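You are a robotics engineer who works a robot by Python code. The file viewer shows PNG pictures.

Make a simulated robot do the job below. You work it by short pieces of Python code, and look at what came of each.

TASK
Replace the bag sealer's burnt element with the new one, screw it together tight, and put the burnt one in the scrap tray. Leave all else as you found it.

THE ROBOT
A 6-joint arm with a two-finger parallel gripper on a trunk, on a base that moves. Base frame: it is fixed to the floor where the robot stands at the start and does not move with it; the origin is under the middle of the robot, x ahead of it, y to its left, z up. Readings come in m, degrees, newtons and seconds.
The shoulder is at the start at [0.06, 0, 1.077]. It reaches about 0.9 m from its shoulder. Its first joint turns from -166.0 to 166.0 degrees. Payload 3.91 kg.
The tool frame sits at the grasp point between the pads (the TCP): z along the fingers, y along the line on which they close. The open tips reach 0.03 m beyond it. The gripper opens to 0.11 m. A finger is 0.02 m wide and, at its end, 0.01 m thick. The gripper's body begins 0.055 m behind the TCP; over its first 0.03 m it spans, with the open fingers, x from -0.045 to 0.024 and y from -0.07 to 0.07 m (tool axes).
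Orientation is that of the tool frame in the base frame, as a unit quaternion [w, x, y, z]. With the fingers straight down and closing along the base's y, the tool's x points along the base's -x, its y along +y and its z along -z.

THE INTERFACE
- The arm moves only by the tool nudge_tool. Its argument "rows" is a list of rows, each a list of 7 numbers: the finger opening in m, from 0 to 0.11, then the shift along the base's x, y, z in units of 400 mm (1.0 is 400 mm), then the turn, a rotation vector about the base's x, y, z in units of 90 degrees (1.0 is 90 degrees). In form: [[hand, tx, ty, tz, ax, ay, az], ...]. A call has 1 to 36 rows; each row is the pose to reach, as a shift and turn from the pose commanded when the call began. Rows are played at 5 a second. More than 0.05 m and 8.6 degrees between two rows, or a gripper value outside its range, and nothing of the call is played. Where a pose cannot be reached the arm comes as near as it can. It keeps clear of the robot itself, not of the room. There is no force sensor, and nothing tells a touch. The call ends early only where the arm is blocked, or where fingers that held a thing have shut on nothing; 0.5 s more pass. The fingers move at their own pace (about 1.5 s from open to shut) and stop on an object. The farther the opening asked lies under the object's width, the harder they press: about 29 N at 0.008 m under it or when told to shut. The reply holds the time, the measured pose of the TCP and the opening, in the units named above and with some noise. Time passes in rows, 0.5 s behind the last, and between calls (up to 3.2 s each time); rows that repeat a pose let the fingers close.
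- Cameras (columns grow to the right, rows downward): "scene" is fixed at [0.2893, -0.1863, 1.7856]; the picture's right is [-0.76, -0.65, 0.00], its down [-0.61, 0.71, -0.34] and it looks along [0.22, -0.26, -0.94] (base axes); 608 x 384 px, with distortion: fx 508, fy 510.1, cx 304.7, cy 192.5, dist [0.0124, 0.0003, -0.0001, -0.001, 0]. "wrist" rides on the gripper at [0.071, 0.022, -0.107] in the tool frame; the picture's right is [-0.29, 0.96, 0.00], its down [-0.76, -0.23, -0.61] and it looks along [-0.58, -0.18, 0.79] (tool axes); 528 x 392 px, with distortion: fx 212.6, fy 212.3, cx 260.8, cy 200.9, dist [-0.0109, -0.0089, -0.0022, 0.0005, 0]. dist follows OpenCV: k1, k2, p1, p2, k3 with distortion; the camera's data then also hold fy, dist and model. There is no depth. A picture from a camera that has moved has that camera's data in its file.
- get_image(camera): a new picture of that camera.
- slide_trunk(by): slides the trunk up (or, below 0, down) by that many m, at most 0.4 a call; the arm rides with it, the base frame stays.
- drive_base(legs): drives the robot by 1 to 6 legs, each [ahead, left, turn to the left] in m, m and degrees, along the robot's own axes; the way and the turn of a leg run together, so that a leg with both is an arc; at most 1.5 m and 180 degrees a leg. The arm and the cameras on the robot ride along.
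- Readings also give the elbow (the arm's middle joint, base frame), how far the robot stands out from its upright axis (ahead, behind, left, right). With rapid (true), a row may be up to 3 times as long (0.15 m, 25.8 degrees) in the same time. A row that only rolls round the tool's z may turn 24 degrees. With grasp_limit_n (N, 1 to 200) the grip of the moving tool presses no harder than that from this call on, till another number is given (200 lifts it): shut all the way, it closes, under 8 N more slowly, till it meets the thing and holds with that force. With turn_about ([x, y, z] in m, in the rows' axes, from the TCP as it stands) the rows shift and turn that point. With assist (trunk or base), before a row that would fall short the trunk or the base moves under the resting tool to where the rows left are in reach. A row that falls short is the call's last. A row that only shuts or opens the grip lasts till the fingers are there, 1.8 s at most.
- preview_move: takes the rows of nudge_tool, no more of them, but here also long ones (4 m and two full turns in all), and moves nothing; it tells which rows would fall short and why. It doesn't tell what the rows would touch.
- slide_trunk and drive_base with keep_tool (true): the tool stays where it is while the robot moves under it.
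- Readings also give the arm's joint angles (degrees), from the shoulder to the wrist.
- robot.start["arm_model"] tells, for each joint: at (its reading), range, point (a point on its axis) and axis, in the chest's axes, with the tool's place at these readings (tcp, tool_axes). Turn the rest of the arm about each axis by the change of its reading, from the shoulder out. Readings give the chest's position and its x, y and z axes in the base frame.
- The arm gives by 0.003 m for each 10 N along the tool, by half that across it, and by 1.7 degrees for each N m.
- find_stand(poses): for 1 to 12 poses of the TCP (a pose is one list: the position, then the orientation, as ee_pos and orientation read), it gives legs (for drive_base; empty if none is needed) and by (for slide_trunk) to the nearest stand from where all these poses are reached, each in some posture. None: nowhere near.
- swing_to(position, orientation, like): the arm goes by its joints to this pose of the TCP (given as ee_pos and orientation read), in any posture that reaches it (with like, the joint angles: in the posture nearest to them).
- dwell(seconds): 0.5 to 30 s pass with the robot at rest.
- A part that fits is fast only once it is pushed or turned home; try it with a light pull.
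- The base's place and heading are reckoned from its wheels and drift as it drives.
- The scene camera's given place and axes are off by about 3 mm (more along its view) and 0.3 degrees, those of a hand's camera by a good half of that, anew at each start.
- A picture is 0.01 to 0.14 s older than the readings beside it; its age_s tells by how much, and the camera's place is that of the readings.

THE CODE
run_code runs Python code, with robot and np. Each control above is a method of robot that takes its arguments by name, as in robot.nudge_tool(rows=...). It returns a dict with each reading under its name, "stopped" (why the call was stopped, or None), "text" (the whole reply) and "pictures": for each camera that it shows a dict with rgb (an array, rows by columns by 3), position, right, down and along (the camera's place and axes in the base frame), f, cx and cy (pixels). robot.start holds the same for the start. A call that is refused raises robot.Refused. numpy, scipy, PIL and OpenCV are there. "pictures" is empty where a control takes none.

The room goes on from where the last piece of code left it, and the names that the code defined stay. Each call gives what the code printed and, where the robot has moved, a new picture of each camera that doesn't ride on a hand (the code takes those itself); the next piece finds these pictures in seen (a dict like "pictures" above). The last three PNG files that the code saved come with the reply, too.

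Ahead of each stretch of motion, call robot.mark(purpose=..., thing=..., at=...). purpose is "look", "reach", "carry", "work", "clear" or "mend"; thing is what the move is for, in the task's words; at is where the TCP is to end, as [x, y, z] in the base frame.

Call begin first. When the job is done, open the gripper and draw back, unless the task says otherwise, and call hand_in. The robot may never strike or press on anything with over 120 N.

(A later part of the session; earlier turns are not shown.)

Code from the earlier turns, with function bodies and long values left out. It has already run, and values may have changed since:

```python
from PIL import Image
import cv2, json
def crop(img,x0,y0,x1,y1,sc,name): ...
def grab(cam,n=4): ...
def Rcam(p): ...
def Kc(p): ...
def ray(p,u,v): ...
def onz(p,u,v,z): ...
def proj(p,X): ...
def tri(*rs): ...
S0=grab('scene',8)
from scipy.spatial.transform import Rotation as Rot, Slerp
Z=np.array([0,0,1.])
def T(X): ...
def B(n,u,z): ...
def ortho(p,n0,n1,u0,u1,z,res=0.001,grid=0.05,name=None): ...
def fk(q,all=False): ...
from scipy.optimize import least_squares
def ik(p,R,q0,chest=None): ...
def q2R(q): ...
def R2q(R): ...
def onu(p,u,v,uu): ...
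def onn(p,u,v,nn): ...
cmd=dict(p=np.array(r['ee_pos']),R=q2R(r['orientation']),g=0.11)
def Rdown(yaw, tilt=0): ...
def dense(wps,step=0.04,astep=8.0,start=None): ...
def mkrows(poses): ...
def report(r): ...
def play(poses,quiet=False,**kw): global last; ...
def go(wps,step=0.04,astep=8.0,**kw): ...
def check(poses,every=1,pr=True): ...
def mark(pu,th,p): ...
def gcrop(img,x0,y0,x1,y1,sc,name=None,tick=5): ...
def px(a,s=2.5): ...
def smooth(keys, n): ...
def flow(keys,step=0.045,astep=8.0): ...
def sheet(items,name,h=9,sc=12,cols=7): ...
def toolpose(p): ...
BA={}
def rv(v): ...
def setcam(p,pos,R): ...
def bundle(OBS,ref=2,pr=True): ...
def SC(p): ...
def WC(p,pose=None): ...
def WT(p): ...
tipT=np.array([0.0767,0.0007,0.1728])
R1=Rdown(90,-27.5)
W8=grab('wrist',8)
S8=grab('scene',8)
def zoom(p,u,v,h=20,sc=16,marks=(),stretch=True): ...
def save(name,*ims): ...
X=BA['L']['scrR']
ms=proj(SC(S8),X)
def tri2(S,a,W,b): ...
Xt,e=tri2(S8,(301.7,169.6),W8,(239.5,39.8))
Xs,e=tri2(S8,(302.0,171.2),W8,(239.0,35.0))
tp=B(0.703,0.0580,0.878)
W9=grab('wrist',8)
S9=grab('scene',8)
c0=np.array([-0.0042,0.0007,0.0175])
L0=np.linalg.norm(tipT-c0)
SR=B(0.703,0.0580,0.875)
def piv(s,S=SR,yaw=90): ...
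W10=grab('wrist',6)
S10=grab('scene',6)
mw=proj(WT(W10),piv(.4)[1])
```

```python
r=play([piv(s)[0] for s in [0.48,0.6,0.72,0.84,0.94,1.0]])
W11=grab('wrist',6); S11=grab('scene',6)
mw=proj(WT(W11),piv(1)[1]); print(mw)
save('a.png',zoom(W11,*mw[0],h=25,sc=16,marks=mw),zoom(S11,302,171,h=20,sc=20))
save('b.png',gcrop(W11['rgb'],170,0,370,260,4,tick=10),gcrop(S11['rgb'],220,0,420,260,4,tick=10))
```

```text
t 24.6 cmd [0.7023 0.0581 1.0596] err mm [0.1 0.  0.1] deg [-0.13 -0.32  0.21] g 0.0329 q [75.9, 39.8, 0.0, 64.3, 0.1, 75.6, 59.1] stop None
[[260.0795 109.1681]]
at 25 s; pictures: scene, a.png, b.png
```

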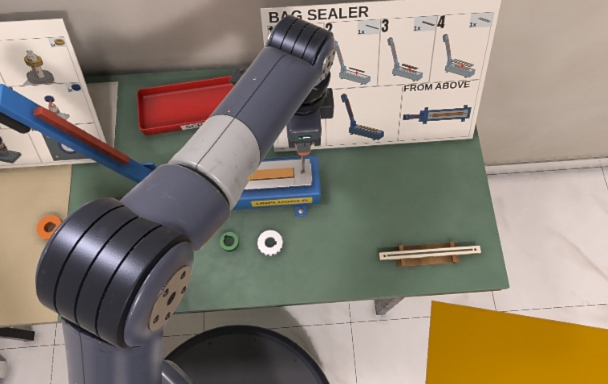

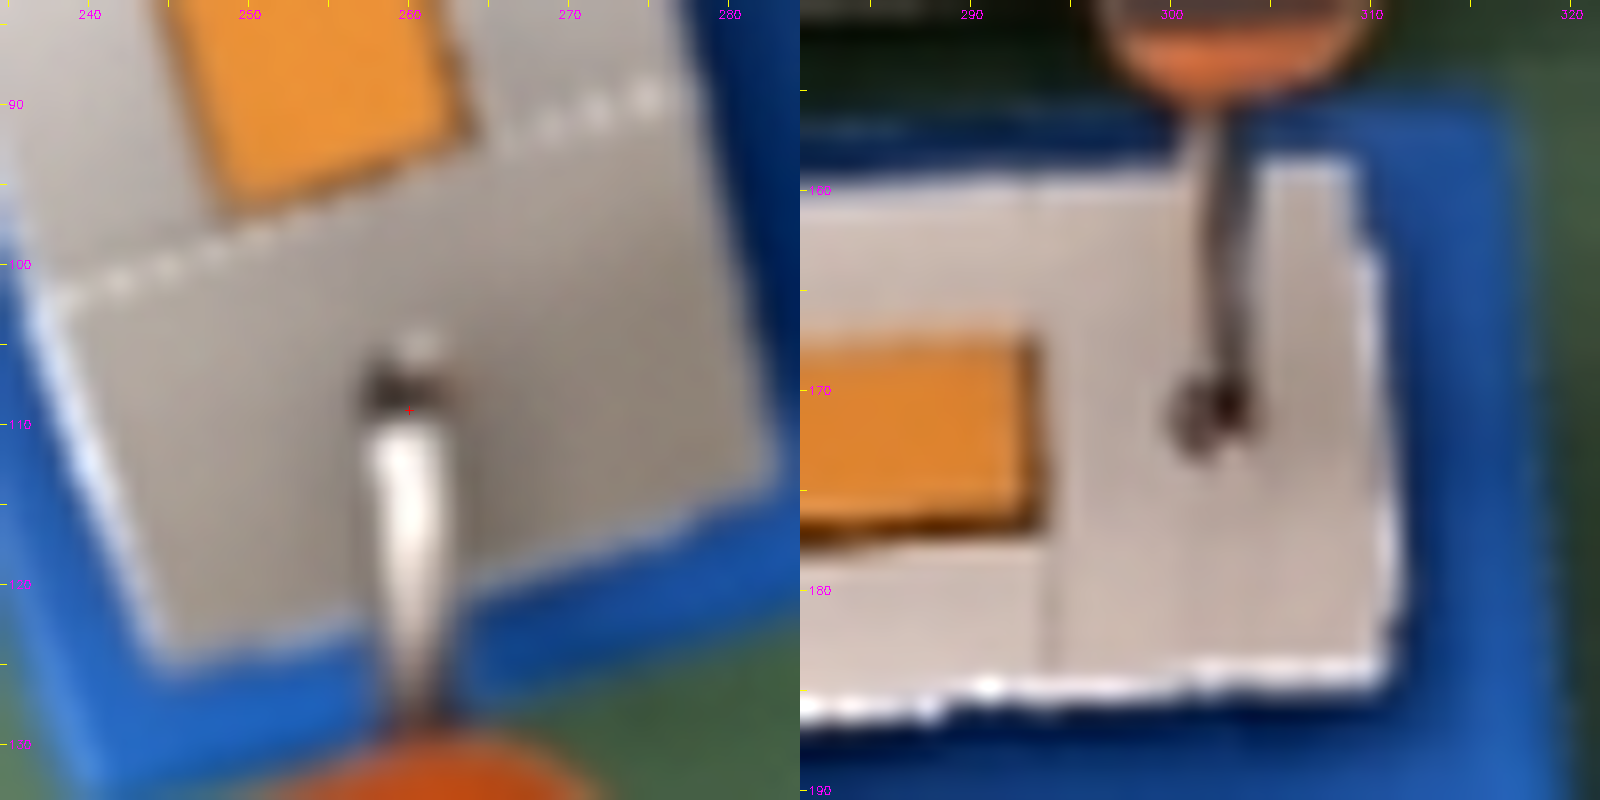

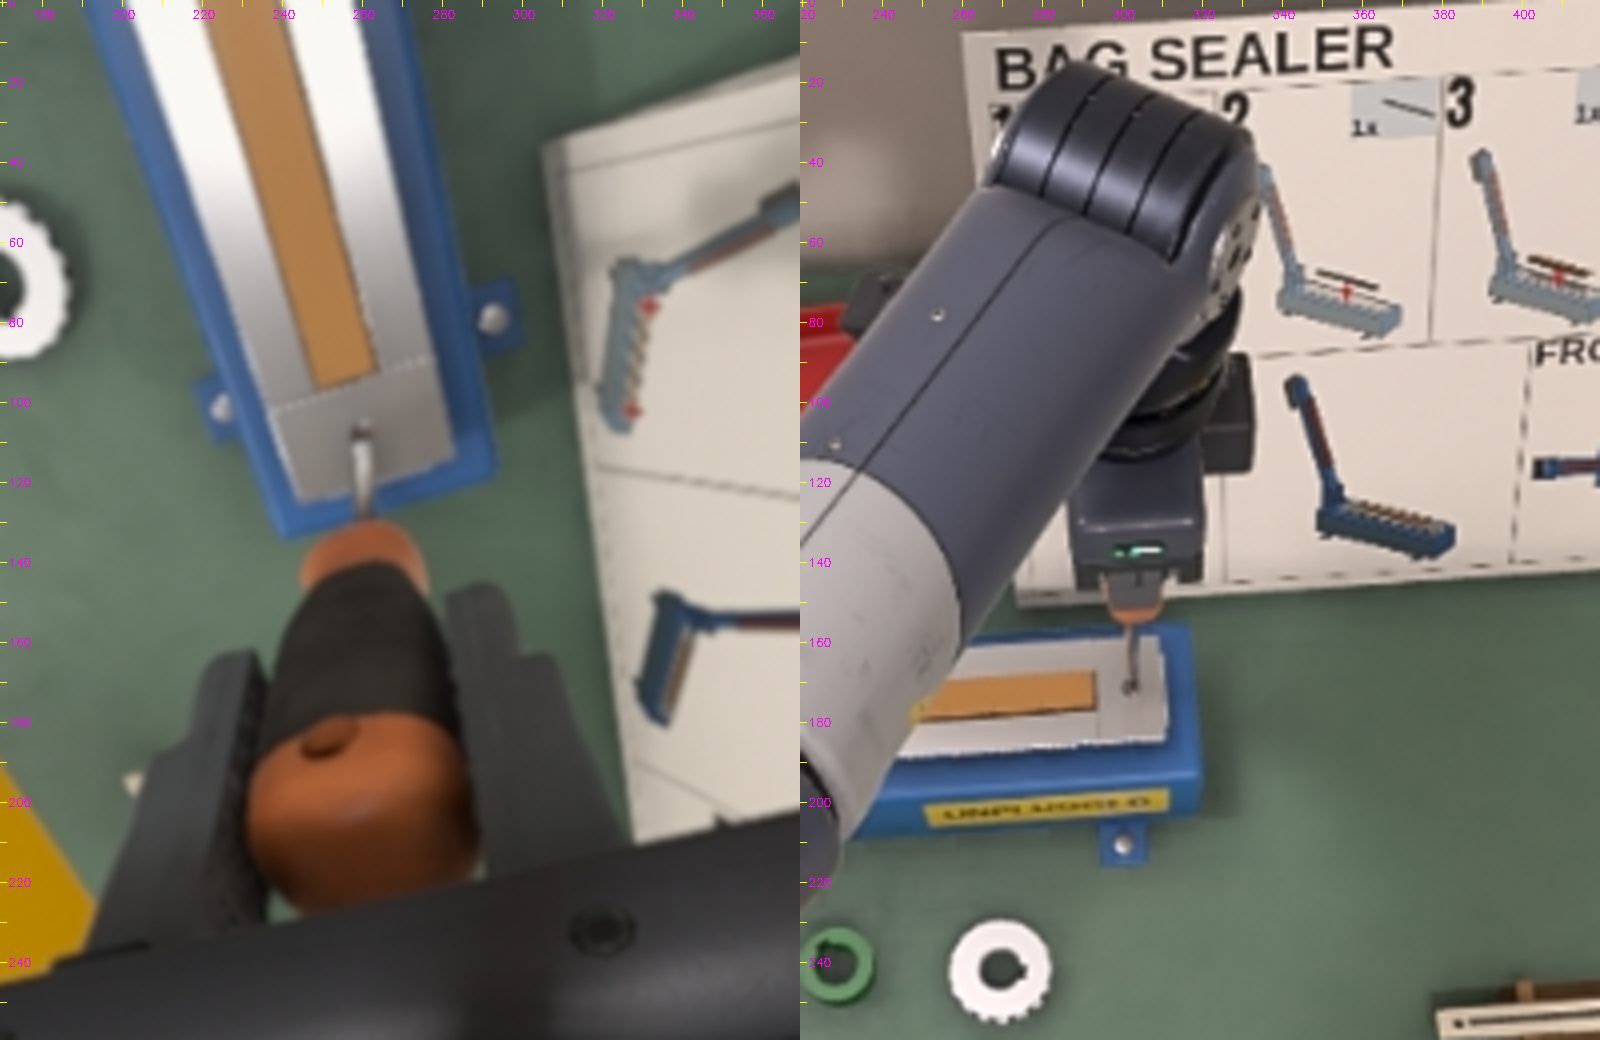

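```python
def mkrows(poses):
    rows=[]; prev=np.zeros(3)
    for p,R,g in poses:
        v=Rot.from_matrix(R@cmd['R'].T).as_rotvec(); n=np.linalg.norm(v)
        if n>1e-6:
            v2=v*(n-2*np.pi)/n
            if np.linalg.norm(v2-prev)<np.linalg.norm(v-prev): v=v2
        prev=v; rows.append([float(g)]+[float(x) for x in (p-cmd['p'])/0.4]+[float(x) for x in v/(np.pi/2)])
    return rows
def roll(p,y0,y1,st=22.5,p1=None):
    n=int(np.ceil(abs(y1-y0)/st-1e-9)); p1=p if p1 is None else p1
    return [(p+(p1-p)*i/n,Rdown(y0+(y1-y0)*i/n),0.0) for i in range(1,n+1)]
PR=cmd['p'].copy()   # TCP with the tip just seated in the right screw
mark('work','right screw',PR-0.005*Z)
r=play([(PR,Rdown(90),0.0)]*2+[(PR-0.0025*Z,Rdown(90),0.0),(PR-0.005*Z,Rdown(90),0.0)]+roll(PR-0.005*Z,90,180,15)+roll(PR-0.005*Z,180,315),grasp_limit_n=200)
def look(su=302,sv=171,wu=260,wv=108,n=6,name='a.png'):
    W=grab('wrist',n); S=grab('scene',n)
    save(name,zoom(W,wu,wv,h=20,sc=14),zoom(S,su,sv,h=14,sc=20),zoom(W,260,165,h=70,sc=4,stretch=False)); return W,S
W12,S12=look()
```

```text
t 28.5 cmd [0.7023 0.0581 1.0546] err mm [0.1 0.3 4.9] deg [ 0.34 -0.34  0.29] g 0.032 q [76.0, 40.1, 0.0, 63.8, 0.5, 76.1, -166.1] stop None
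at 28 s; pictures: scene, a.png
```

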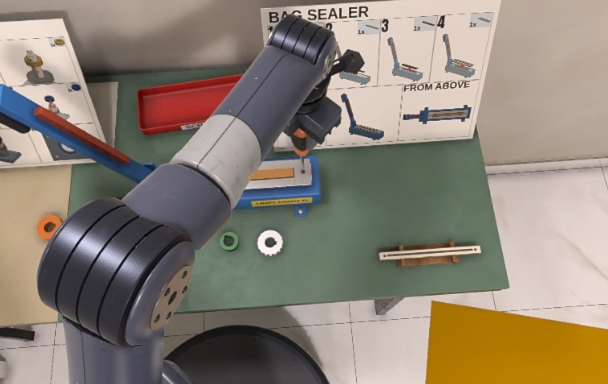

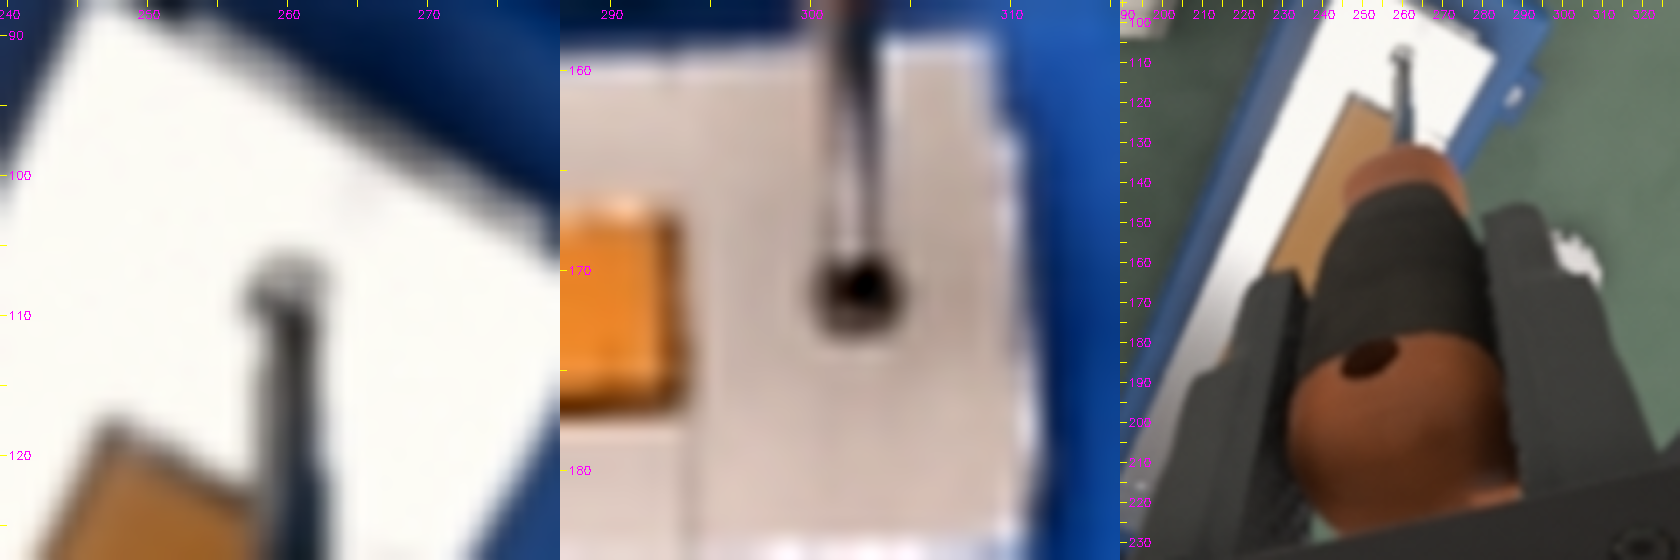

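```python
up=PR+0.007*Z
r=play([(PR+0.001*Z,Rdown(315),0.0),(up,Rdown(315),0.0)]+roll(up,315,45))
W13,S13=look()
```

```text
t 31.9 cmd [0.7023 0.0581 1.0666] err mm [-1.1 -0.1 -1.5] deg [ 0.08 -0.08  0.41] g 0.032 q [75.9, 39.6, 0.0, 63.4, 0.1, 76.9, 103.8] stop None
at 32 s; pictures: scene, a.png
```

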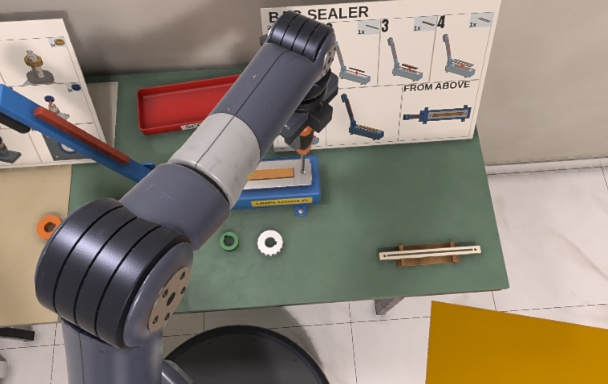

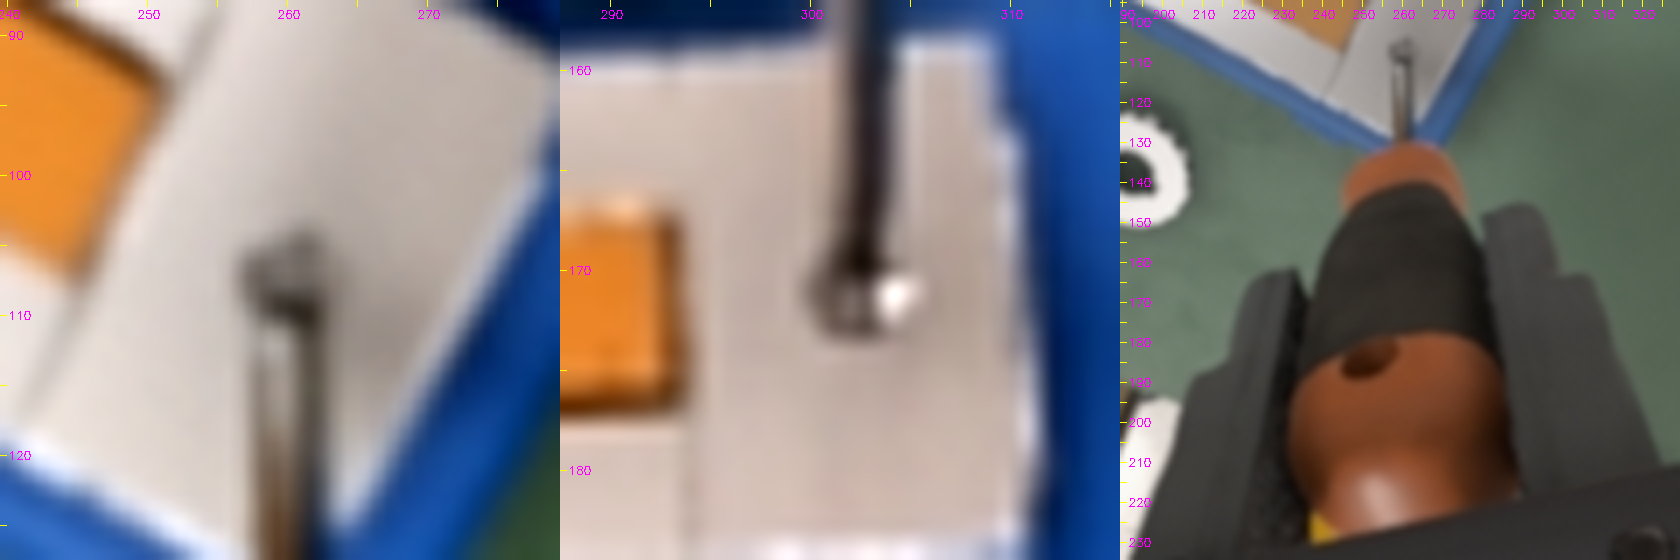

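```python
dn=PR-0.0045*Z
r=play([(PR+0.002*Z,Rdown(45),0.0),(PR-0.002*Z,Rdown(45),0.0),(dn,Rdown(45),0.0)]+roll(dn,45,315))
W14,S14=look()
def shift(a,b,box):
    x0,y0,x1,y1=box; A=cv2.cvtColor(a['rgb'],cv2.COLOR_RGB2GRAY).astype(np.float32); Bm=cv2.cvtColor(b['rgb'],cv2.COLOR_RGB2GRAY).astype(np.float32)
    M=np.array([[1,0,x0],[0,1,y0]],np.float32)
    cc,M=cv2.findTransformECC(A[y0:y1,x0:x1].copy(),Bm,M,cv2.MOTION_TRANSLATION,(3,200,1e-6),None,3)
    return np.array([M[0,2]-x0,M[1,2]-y0,cc])
def rise(a,b,P):
    out=[]
    for dz,h in ((0.22,30),(0.07,22),(-0.06,8)):
        c=proj(SC(a),P+dz*Z)[0]; d=proj(SC(a),P+(dz+.001)*Z)[0]-c; x,y=int(c[0]),int(c[1])
        try: s=shift(a,b,(x-h,max(0,y-h),x+h,y+h)); out.append((round(float(s[:2]@d/(d@d)),2),round(float(s[0]),2),round(float(s[2]),3)))
        except Exception as e: out.append(None)
    return out
print(rise(S12,S14,PR))
```

```text
t 35.3 cmd [0.7023 0.0581 1.0551] err mm [-0.   0.8  4.4] deg [ 0.23 -0.23 -0.19] g 0.032 q [76.0, 39.9, 0.0, 64.0, 0.4, 76.0, -165.7] stop None
[(-0.18, -0.43, 0.98), (-0.72, -0.77, 0.992), (0.37, -0.28, 0.983)]
at 35 s; pictures: scene, a.png
```

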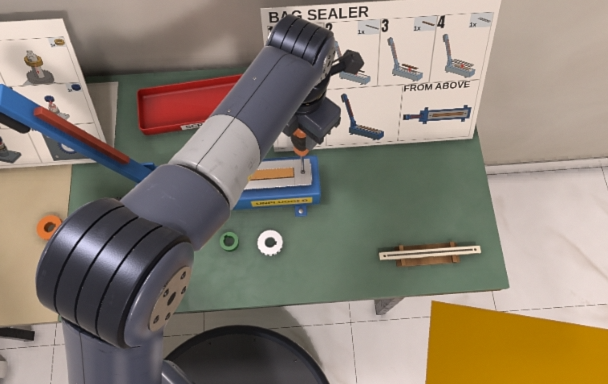

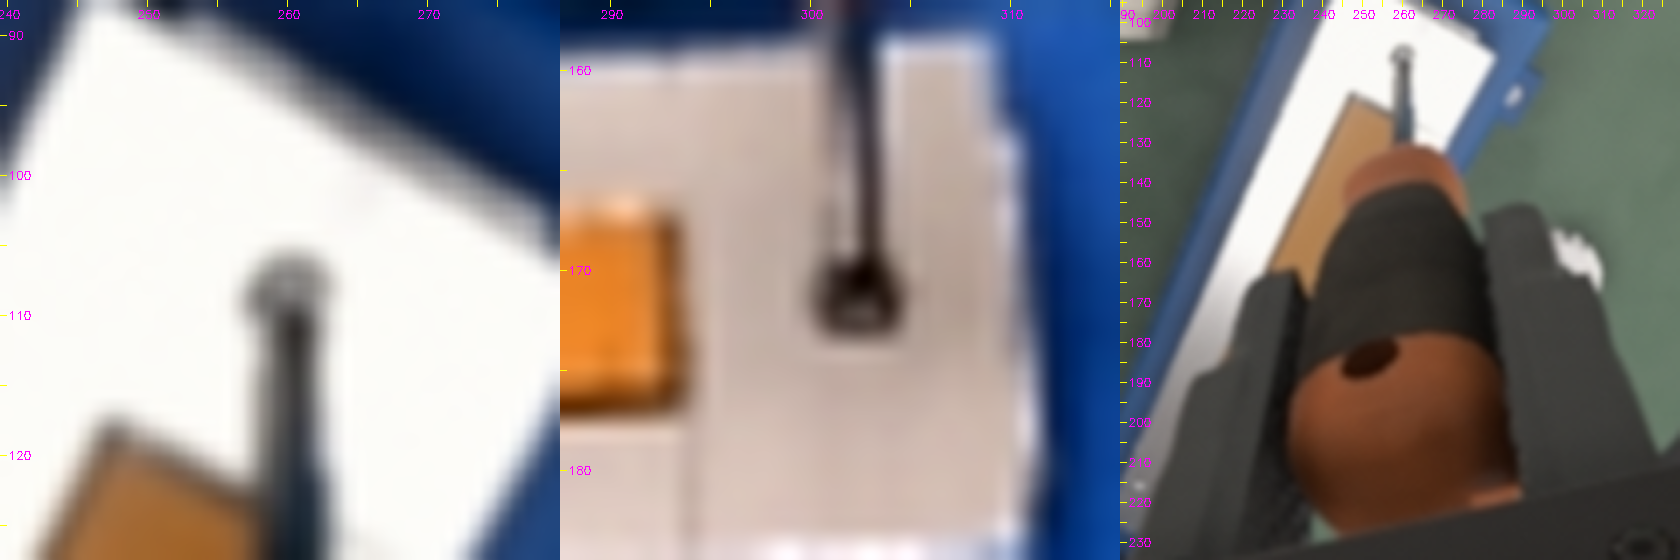

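```python
def hit(o,d):
    o=T(o);d=T(d); best=(1e9,None)
    def box(lo,hi,name):
        nonlocal best
        t1=(np.array(lo)-o)/d;t2=(np.array(hi)-o)/d; a=np.minimum(t1,t2).max(); b=np.maximum(t1,t2).min()
        if 0<a<b and a<best[0]: best=(a,name)
    box([0.47,-0.335,0.76],[1.01,1.16,0.799],'table'); box([-5,-5,-1],[5,5,0],'floor'); box([1.03,-5,0],[2,5,3],'wall')
    box([0.665,0.025,0.79],[0.741,0.37,0.86],'body'); box([0.676,0.042,0.86],[0.731,0.311,0.878],'frame')
    box([0.67,0.32,0.86],[0.74,0.47,1.25],None); box([-0.2,-0.1,0],[0.52,0.6,0.4],None); box([0.0,0.1,0],[0.42,0.5,1.6],None)
    nn=np.array([-(1.07-0.797),0,0.137]); t=((np.array([0.80,0,0.797])-o)@nn)/(d@nn); X=o+t*d
    if 0<t<best[0] and -0.325<X[1]<0.112 and 0.797<X[2]<1.075: best=(t,'card')
    return best
HM=np.full((392,528),255,np.uint8)
cv2.fillPoly(HM,[np.array([[20,392],[70,295],[105,250],[170,235],[205,150],[245,115],[248,95],[272,95],[280,120],[310,135],[335,200],[420,183],[470,235],[528,320],[528,392]])],0)
def relpose(a,b,mask=None,pt=np.array([0,0,0.185]),pose=None):
    A=cv2.cvtColor(a['rgb'],cv2.COLOR_RGB2GRAY); Bm=cv2.cvtColor(b['rgb'],cv2.COLOR_RGB2GRAY)
    m=HM if mask is None else mask
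    Bm=np.clip(Bm*(A[m>0].mean()/Bm[m>0].mean()),0,255).astype(np.uint8)
    f=cv2.goodFeaturesToTrack(A,300,0.01,5,mask=m); g,st,er=cv2.calcOpticalFlowPyrLK(A,Bm,f,None,winSize=(11,11),maxLevel=2,criteria=(3,60,0.001))
    ca=WC(a,pose); X=[];uv=[]
    for p,q,s in zip(f[:,0],g[:,0],st[:,0]):
        o,d=ray(ca,*p); t,nm=hit(o,d)
        if s and nm and 6<q[0]<521 and q[1]>6: X.append(o+t*d);uv.append(q)
    X=np.array(X);uv=np.array(uv); t0,R0=toolpose(a) if pose is None else pose; c=t0+R0@pt
    def fn(x):
        Rr=rv(np.radians(x[3:])); return (proj(WC(a,(c+x[:3]/1e3+Rr@(t0-c),Rr@R0)),X)-uv).ravel()
    s=least_squares(fn,np.zeros(6),loss='soft_l1',f_scale=0.5); s=least_squares(fn,s.x,loss='cauchy',f_scale=0.1)
    return np.round(T(s.x[:3]),2),np.round(T(s.x[3:]),2),len(X),round(float(np.median(np.abs(s.fun))),3)
print(relpose(W12,W14)); print(relpose(W8,W9,pt=tipT))
gcrop(W14['rgb'],0,0,528,392,2.5,'a.png',tick=10)
```

```text
(array([-0.09, -0.02,  0.64]), array([-0.08, -0.07, -0.32]), 138, 0.063)
(array([ 0.47,  0.3 , -9.87]), array([ 0.06, -0.18,  0.07]), 207, 0.093)
at 35 s; pictures: a.png
```

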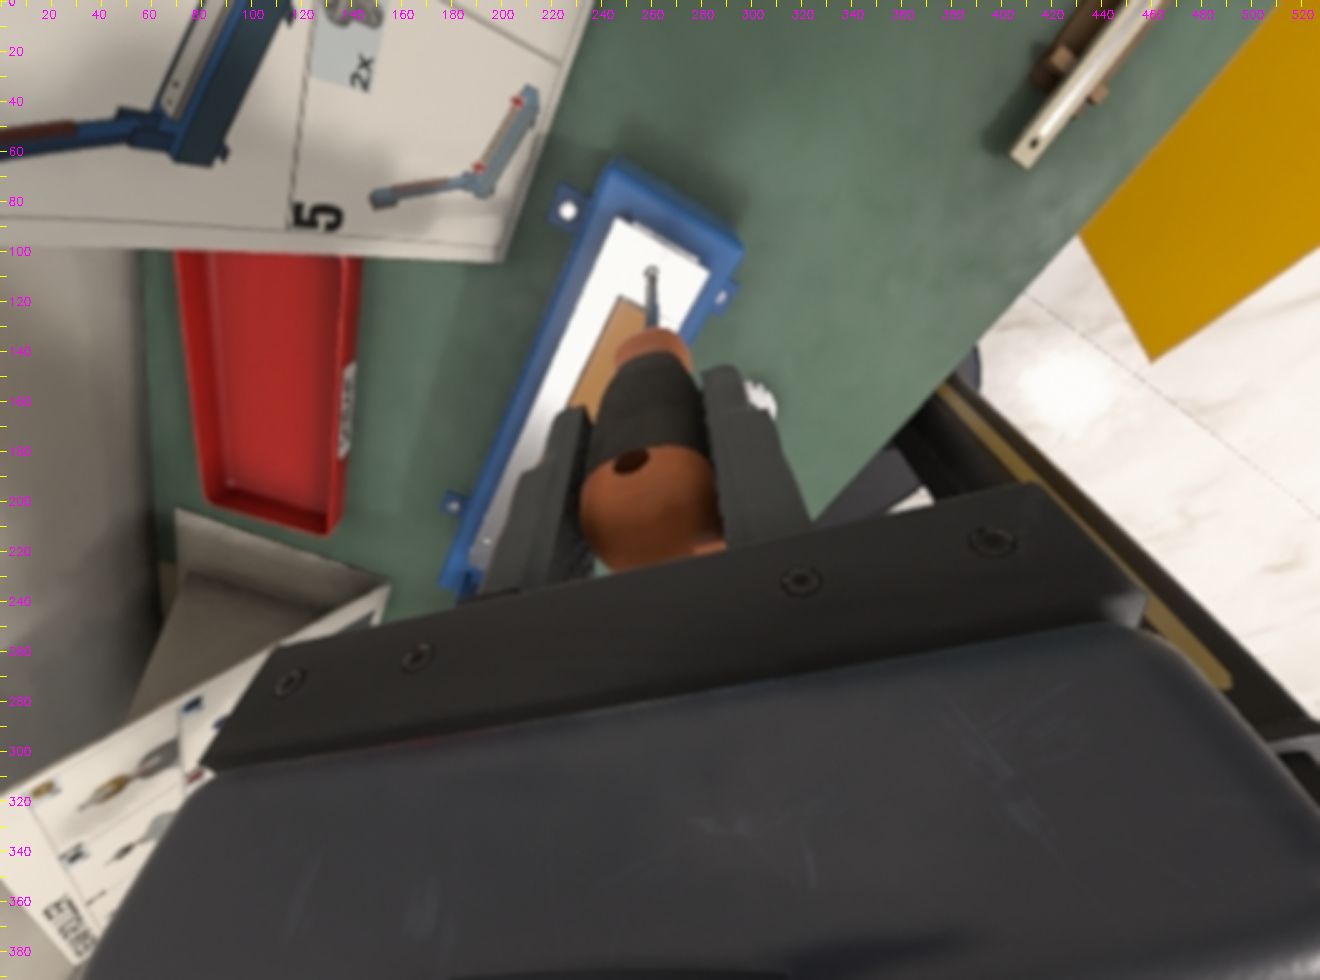

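```python
def stroke(P,y0,y1,press=0.0035,adv=0.00055,lift=0.006,back=True,st=22.5):
    # P: TCP with the tip seated at the start of the stroke
    ps=[]
    if back: ps+=[(P+0.002*Z,Rdown(y1),0.0),(P+lift*Z,Rdown(y1),0.0)]+roll(P+lift*Z,y1,y0)
    ps+=[(P+0.001*Z,Rdown(y0),0.0),(P-press*Z,Rdown(y0),0.0)]+roll(P-press*Z,y0,y1,st,P+(adv-press)*Z)
    return play(ps)
hs=[0.0,0.64]; WR=[W12,W14]
for k in range(3):
    stroke(PR+(0.0004+hs[-1]/1e3)*Z,45,315)
    W,S=look(); WR.append(W); rp=relpose(W12,W); hs.append(rp[0][2]); print(rp,shift(W12,W,(238,172,280,200)))
    if hs[-1]-hs[-2]<0.35 or hs[-1]-hs[-2]>0.9: break
```

```text
t 41.5 cmd [0.7023 0.0581 1.0576] err mm [0.1 0.7 4.5] deg [0.23 0.   0.13] g 0.032 q [75.9, 40.0, 0.0, 63.7, 0.2, 76.3, -165.9] stop None
(array([-0.  , -0.27,  1.33]), array([-0.12,  0.09, -0.04]), 137, 0.065) [ 0.1362 -0.0787  0.9994]
t 47.5 cmd [0.7023 0.0581 1.0583] err mm [0.2 1.7 3.3] deg [ 0.   -0.23 -0.36] g 0.032 q [75.9, 39.8, 0.0, 63.9, 0.2, 76.1, -165.5] stop None
(array([-0.02, -0.54,  1.98]), array([-0.21, -0.02, -0.36]), 138, 0.086) [ 0.1789 -0.1111  0.9991]
t 53.5 cmd [0.7023 0.0581 1.059 ] err mm [0.3 1.1 3.1] deg [ 0.23 -0.23 -0.19] g 0.0319 q [76.0, 39.9, 0.0, 63.6, 0.3, 76.4, -165.7] stop None
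(array([ 0.06, -0.54,  2.59]), array([ 0.01,  0.03, -0.29]), 138, 0.093) [ 0.2325 -0.1022  0.999 ]
at 53 s; pictures: scene, a.png
```

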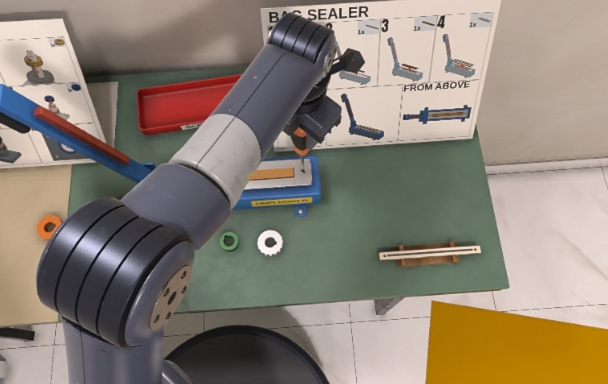

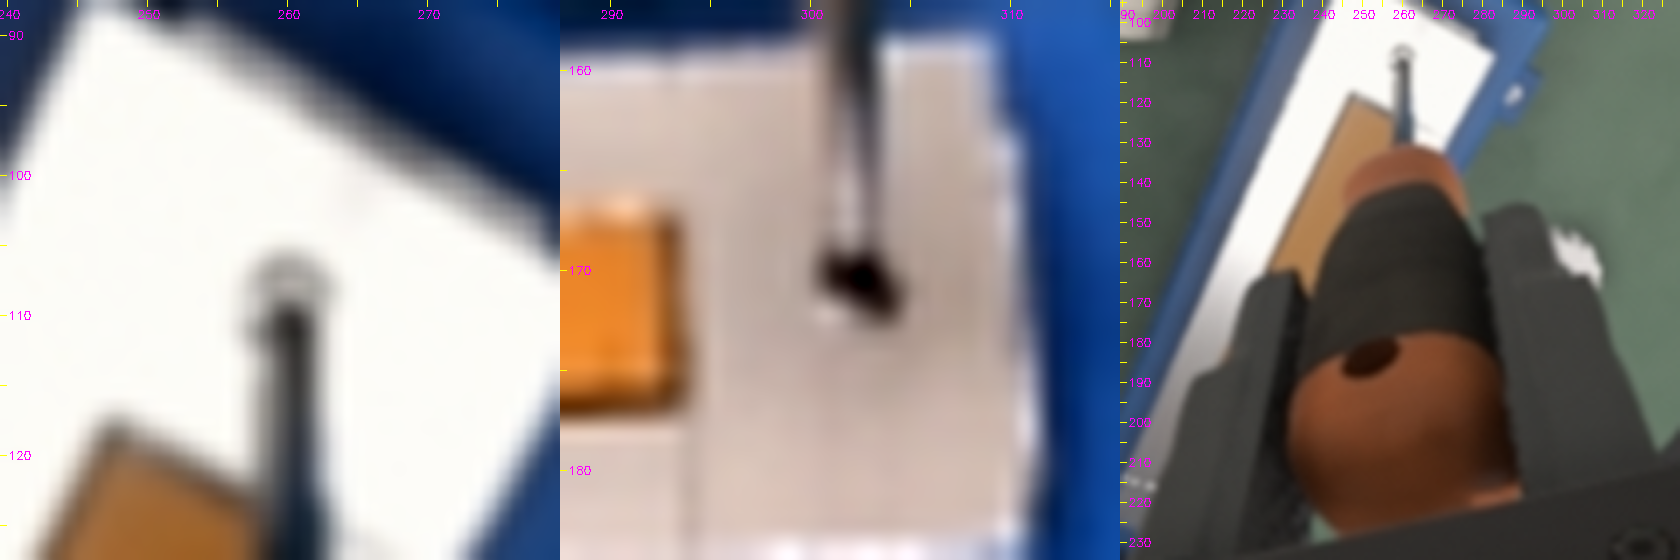

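```python
for k in range(4):
    stroke(PR+(0.0004+hs[-1]/1e3)*Z,45,315,press=0.003,adv=0.0006)
    W,S=look(); WR.append(W); rp=relpose(W12,W); hs.append(rp[0][2]); print(rp,shift(W12,W,(238,172,280,200)))
    if hs[-1]-hs[-2]<0.45 or hs[-1]-hs[-2]>0.85: break
```

```text
t 59.5 cmd [0.7023 0.0581 1.0601] err mm [-0.2  1.2  2.6] deg [ 0.23 -0.23 -0.36] g 0.0319 q [76.0, 39.8, 0.0, 63.7, 0.3, 76.4, -165.7] stop None
(array([ 0.06, -0.9 ,  3.26]), array([-0.09, -0.09, -0.34]), 139, 0.099) [ 0.3158 -0.2109  0.9984]
t 65.6 cmd [0.7023 0.0581 1.0608] err mm [-0.6  1.1  2.4] deg [ 0.12 -0.34  0.29] g 0.0319 q [76.0, 39.7, 0.0, 63.8, 0.3, 76.3, -166.1] stop None
(array([-0.32, -1.13,  3.82]), array([-0.13, -0.17,  0.03]), 137, 0.117) [ 0.4074 -0.1898  0.9981]
t 71.5 cmd [0.7023 0.0581 1.0614] err mm [0.1 1.  1.8] deg [ 0.23  0.   -0.19] g 0.0315 q [76.0, 39.9, 0.0, 63.5, 0.2, 76.7, -165.7] stop None
(array([-0.28, -1.05,  3.88]), array([-0.07,  0.05, -0.3 ]), 139, 0.119) [ 0.5031 -0.2574  0.9975]
at 72 s; pictures: scene, a.png
```

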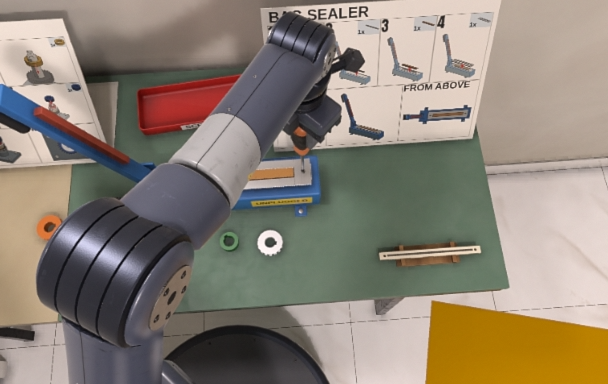

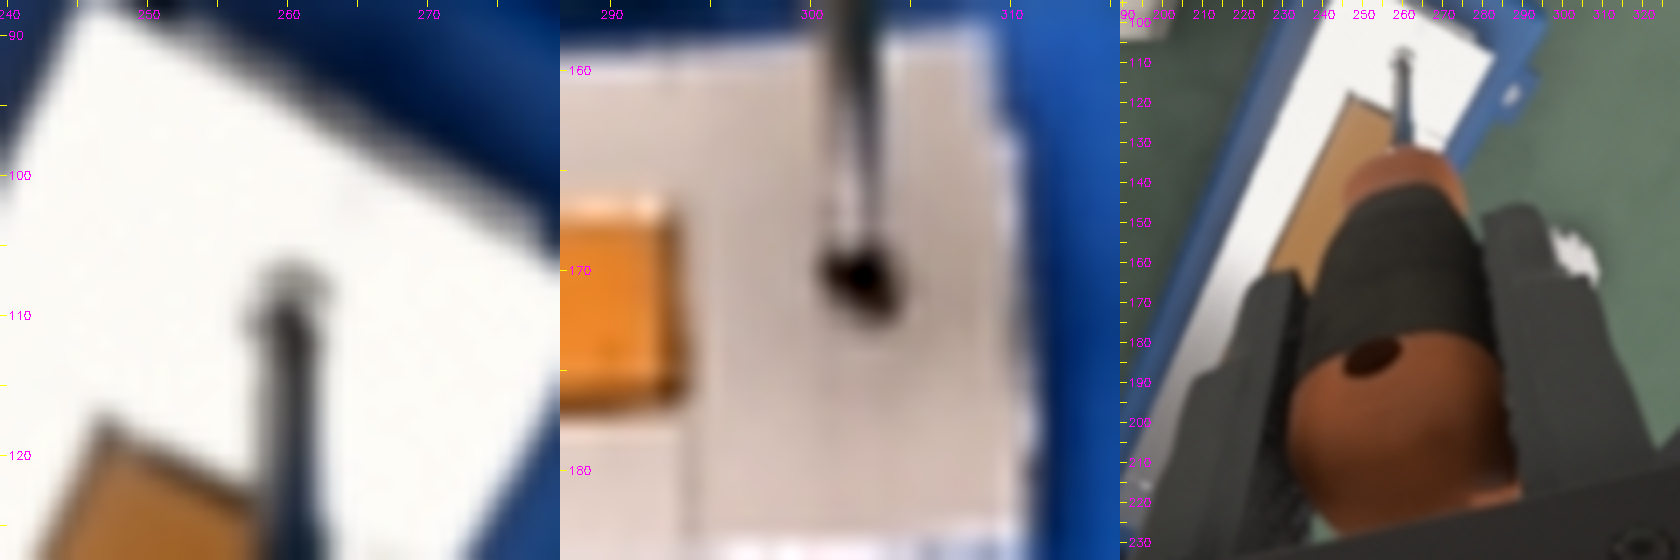

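```python
PRf=PR+0.0043*Z
mark('work','right screw',PRf+0.016*Z)
r=go([(PRf+0.016*Z,None,None,0.005)])
W15,S15=look()
```

```text
t 72.7 cmd [0.7023 0.0581 1.0799] err mm [ 0.5 -0.3  0.7] deg [ 0.23  0.34 -0.03] g 0.0315 q [75.8, 39.1, 0.0, 61.7, 0.0, 79.4, -165.6] stop None
at 73 s; pictures: scene, a.png
```

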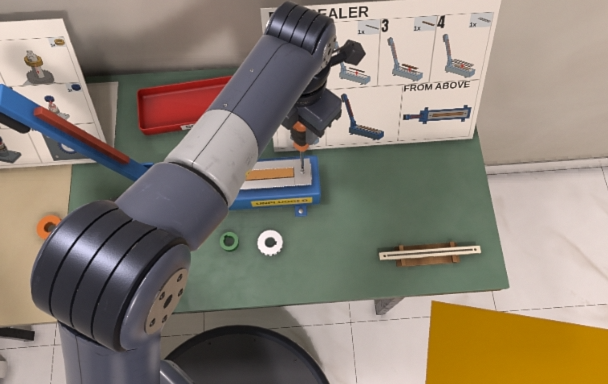

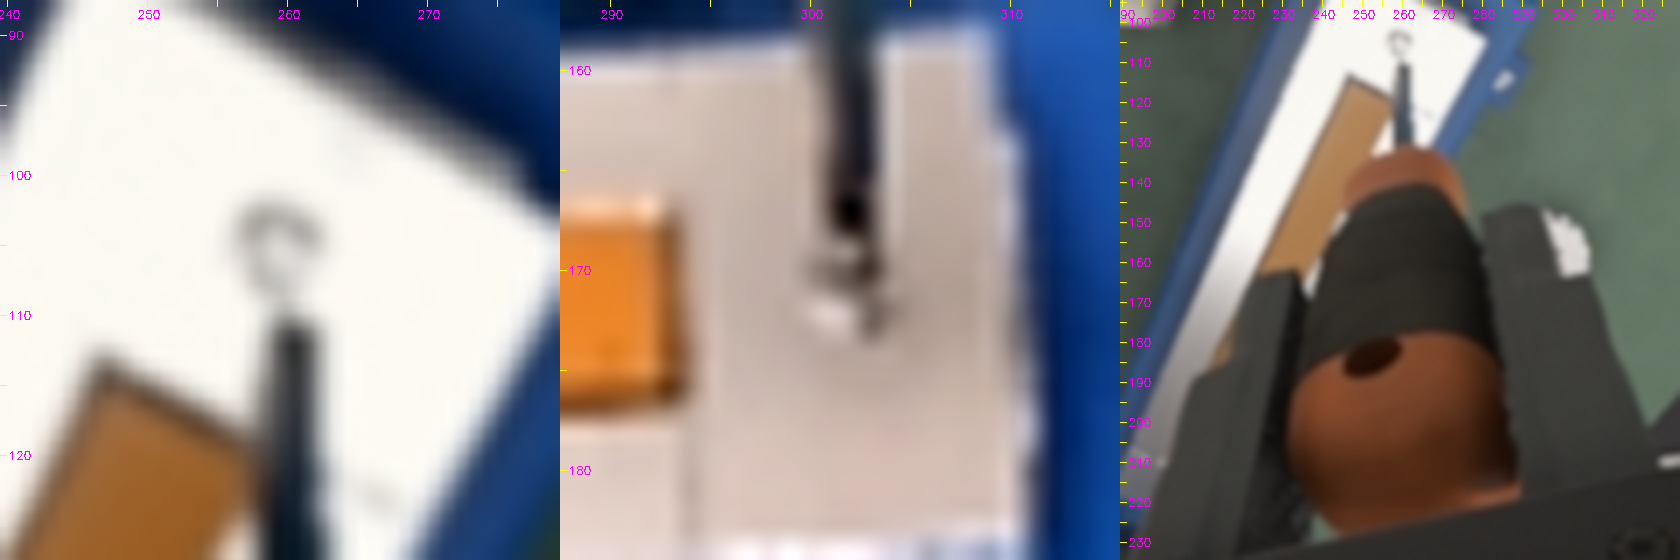

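```python
a=T(onz(SC(S0),302.05,171.35,0.88)); b=T(onz(SC(S0),178.5,180.0,0.88)); dRL=b-a; print(a,b,dRL)
def tooltip(u,v,z):
    o,d=ray(WT(W15),u,v); return o+d*(z-o[2])/d[2]
print(tooltip(260.4,109.8,0.181),tooltip(260.0,108.0,0.181))
ecc=tooltip(260.4,109.6,0.181)-tooltip(260.0,108.0,0.181); print(ecc)
PL=PR+B(dRL[0],dRL[1],0)
hv=PL-Rdown(70)@ecc+0.010*Z
mark('reach','left screw',hv)
p0=cmd['p'].copy(); n=13; ps_=[]
for i in range(1,n+1):
    t=i/n; s=t*t*(3-2*t); ps_.append((p0+(hv-p0)*s+0.02*np.sin(np.pi*t)*Z,Rdown(315+(70-315)*min(1,i/11)),0.0))
try: r=play(ps_)
except robot.Refused as e:
    print(e); n=30; ps_=[]
    for i in range(1,n+1):
        t=i/n; s=t*t*(3-2*t); ps_.append((p0+(hv-p0)*s+0.02*np.sin(np.pi*t)*Z,Rdown(315+(70-315)*min(1,i/29)),0.0))
    r=play(ps_)
W16,S16=look(178.5,180)
gcrop(W16['rgb'],0,0,528,300,3,'b.png',tick=10)
```

```text
[0.7029 0.058  0.88  ] [0.7025 0.2936 0.88  ] [-0.0004  0.2356  0.    ]
[-0.0001  0.0011  0.181 ] [0.0021 0.0013 0.181 ]
[-0.002  -0.0001  0.    ]
row 1 steps farther than a row can; nothing moved
t 79.7 cmd [0.7026 0.2956 1.0696] err mm [-0.4  0.2 -0.5] deg [-0.38 -0.17  0.11] g 0.0315 q [49.3, 28.5, 0.0, 80.1, -0.2, 71.2, 105.7] stop None
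at 80 s; pictures: scene, a.png, b.png
```

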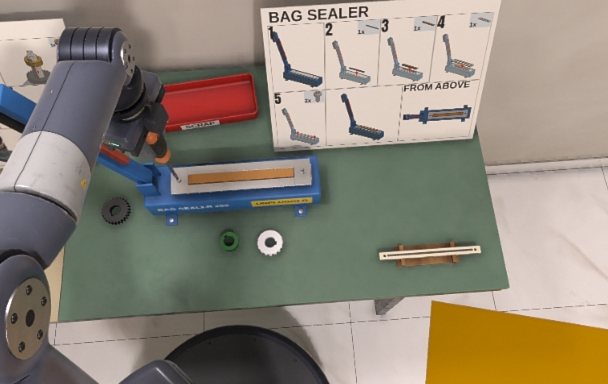

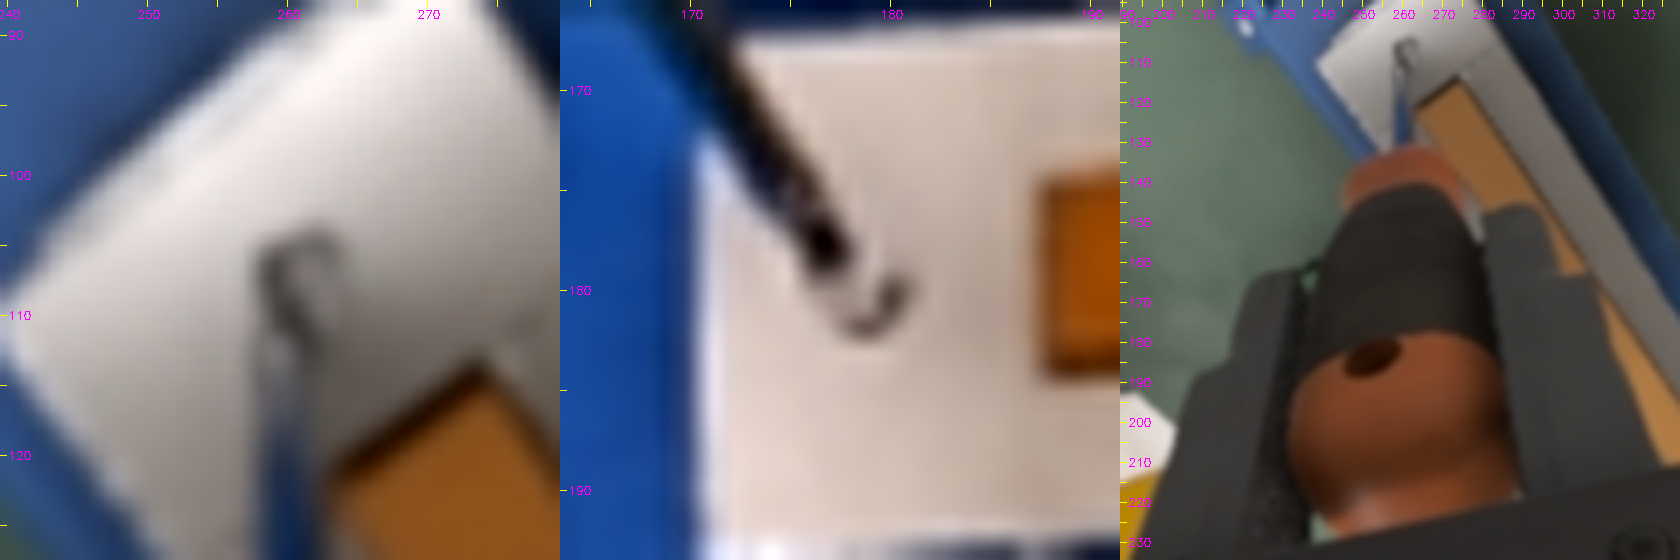

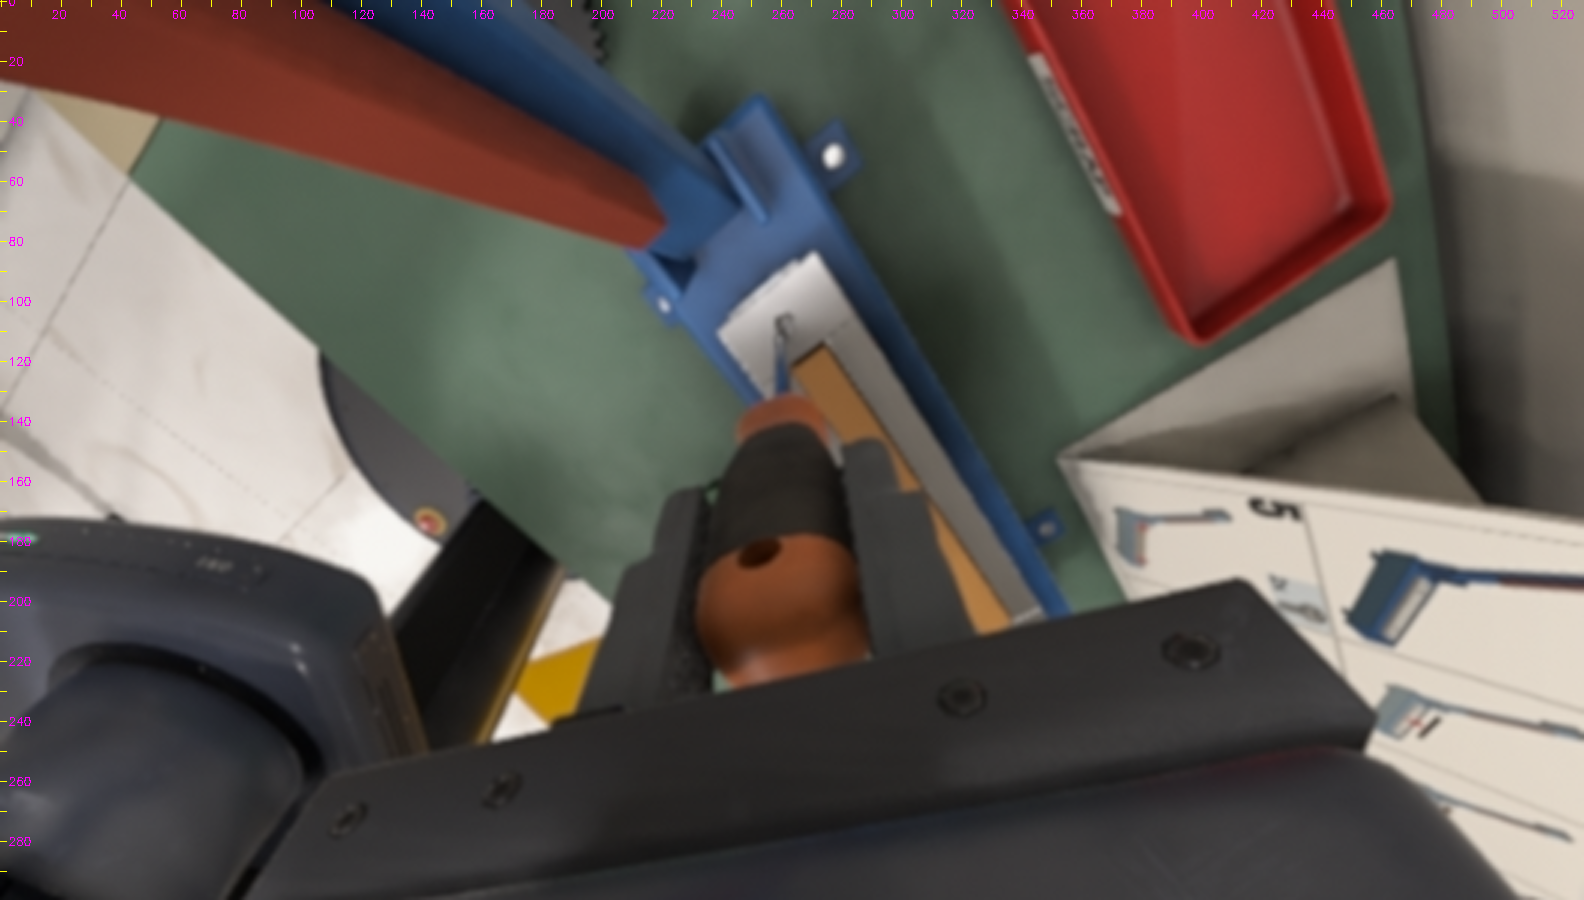

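```python
c=WC(W16)
for nn in (0.694,0.697,0.70): print([T(onn(c,u,v,nn)) for u,v in [(215,83),(100,52),(0,27)]])
print(tri2(S0,(128,164),W16,(215,83)), T(tri2(S0,(128,164),W16,(215,83))[0]))
print([T(onn(SC(S0),u,v,0.697)) for u,v in [(128,164),(37,116)]])
Xt,e=tri2(S16,(177.2,178.8),W16,(260.4,109.8)); print(T(Xt),e)
Xs,e=tri2(S16,(178.4,179.9),W16,(260.7,106.8)); print(T(Xs),e,T(Xs-Xt))
save('a.png',zoom(S16,302,171,h=14,sc=24),zoom(S0,302,171,h=14,sc=24))
gcrop(S16['rgb'],0,0,240,220,5,'b.png')
```

```text
[array([0.694 , 0.3517, 0.9602]), array([0.694 , 0.3878, 1.0779]), array([0.694 , 0.3983, 1.1087])]
[array([0.697 , 0.3518, 0.9728]), array([0.697 , 0.3858, 1.0836]), array([0.697 , 0.3957, 1.1127])]
[array([0.7   , 0.352 , 0.9854]), array([0.7   , 0.3839, 1.0894]), array([0.7   , 0.3932, 1.1166])]
(array([ 0.7423, -0.2472,  0.9808]), [0.002, 0.002]) [0.6979 0.3537 0.9808]
[array([0.697 , 0.3555, 0.9809]), array([0.697 , 0.4204, 1.1595])]
[0.702  0.2938 0.8881] [0.0004, 0.0004]
[0.7034 0.2942 0.8783] [0.0, 0.0] [ 0.0013  0.0004 -0.0098]
at 80 s; pictures: a.png, b.png
```

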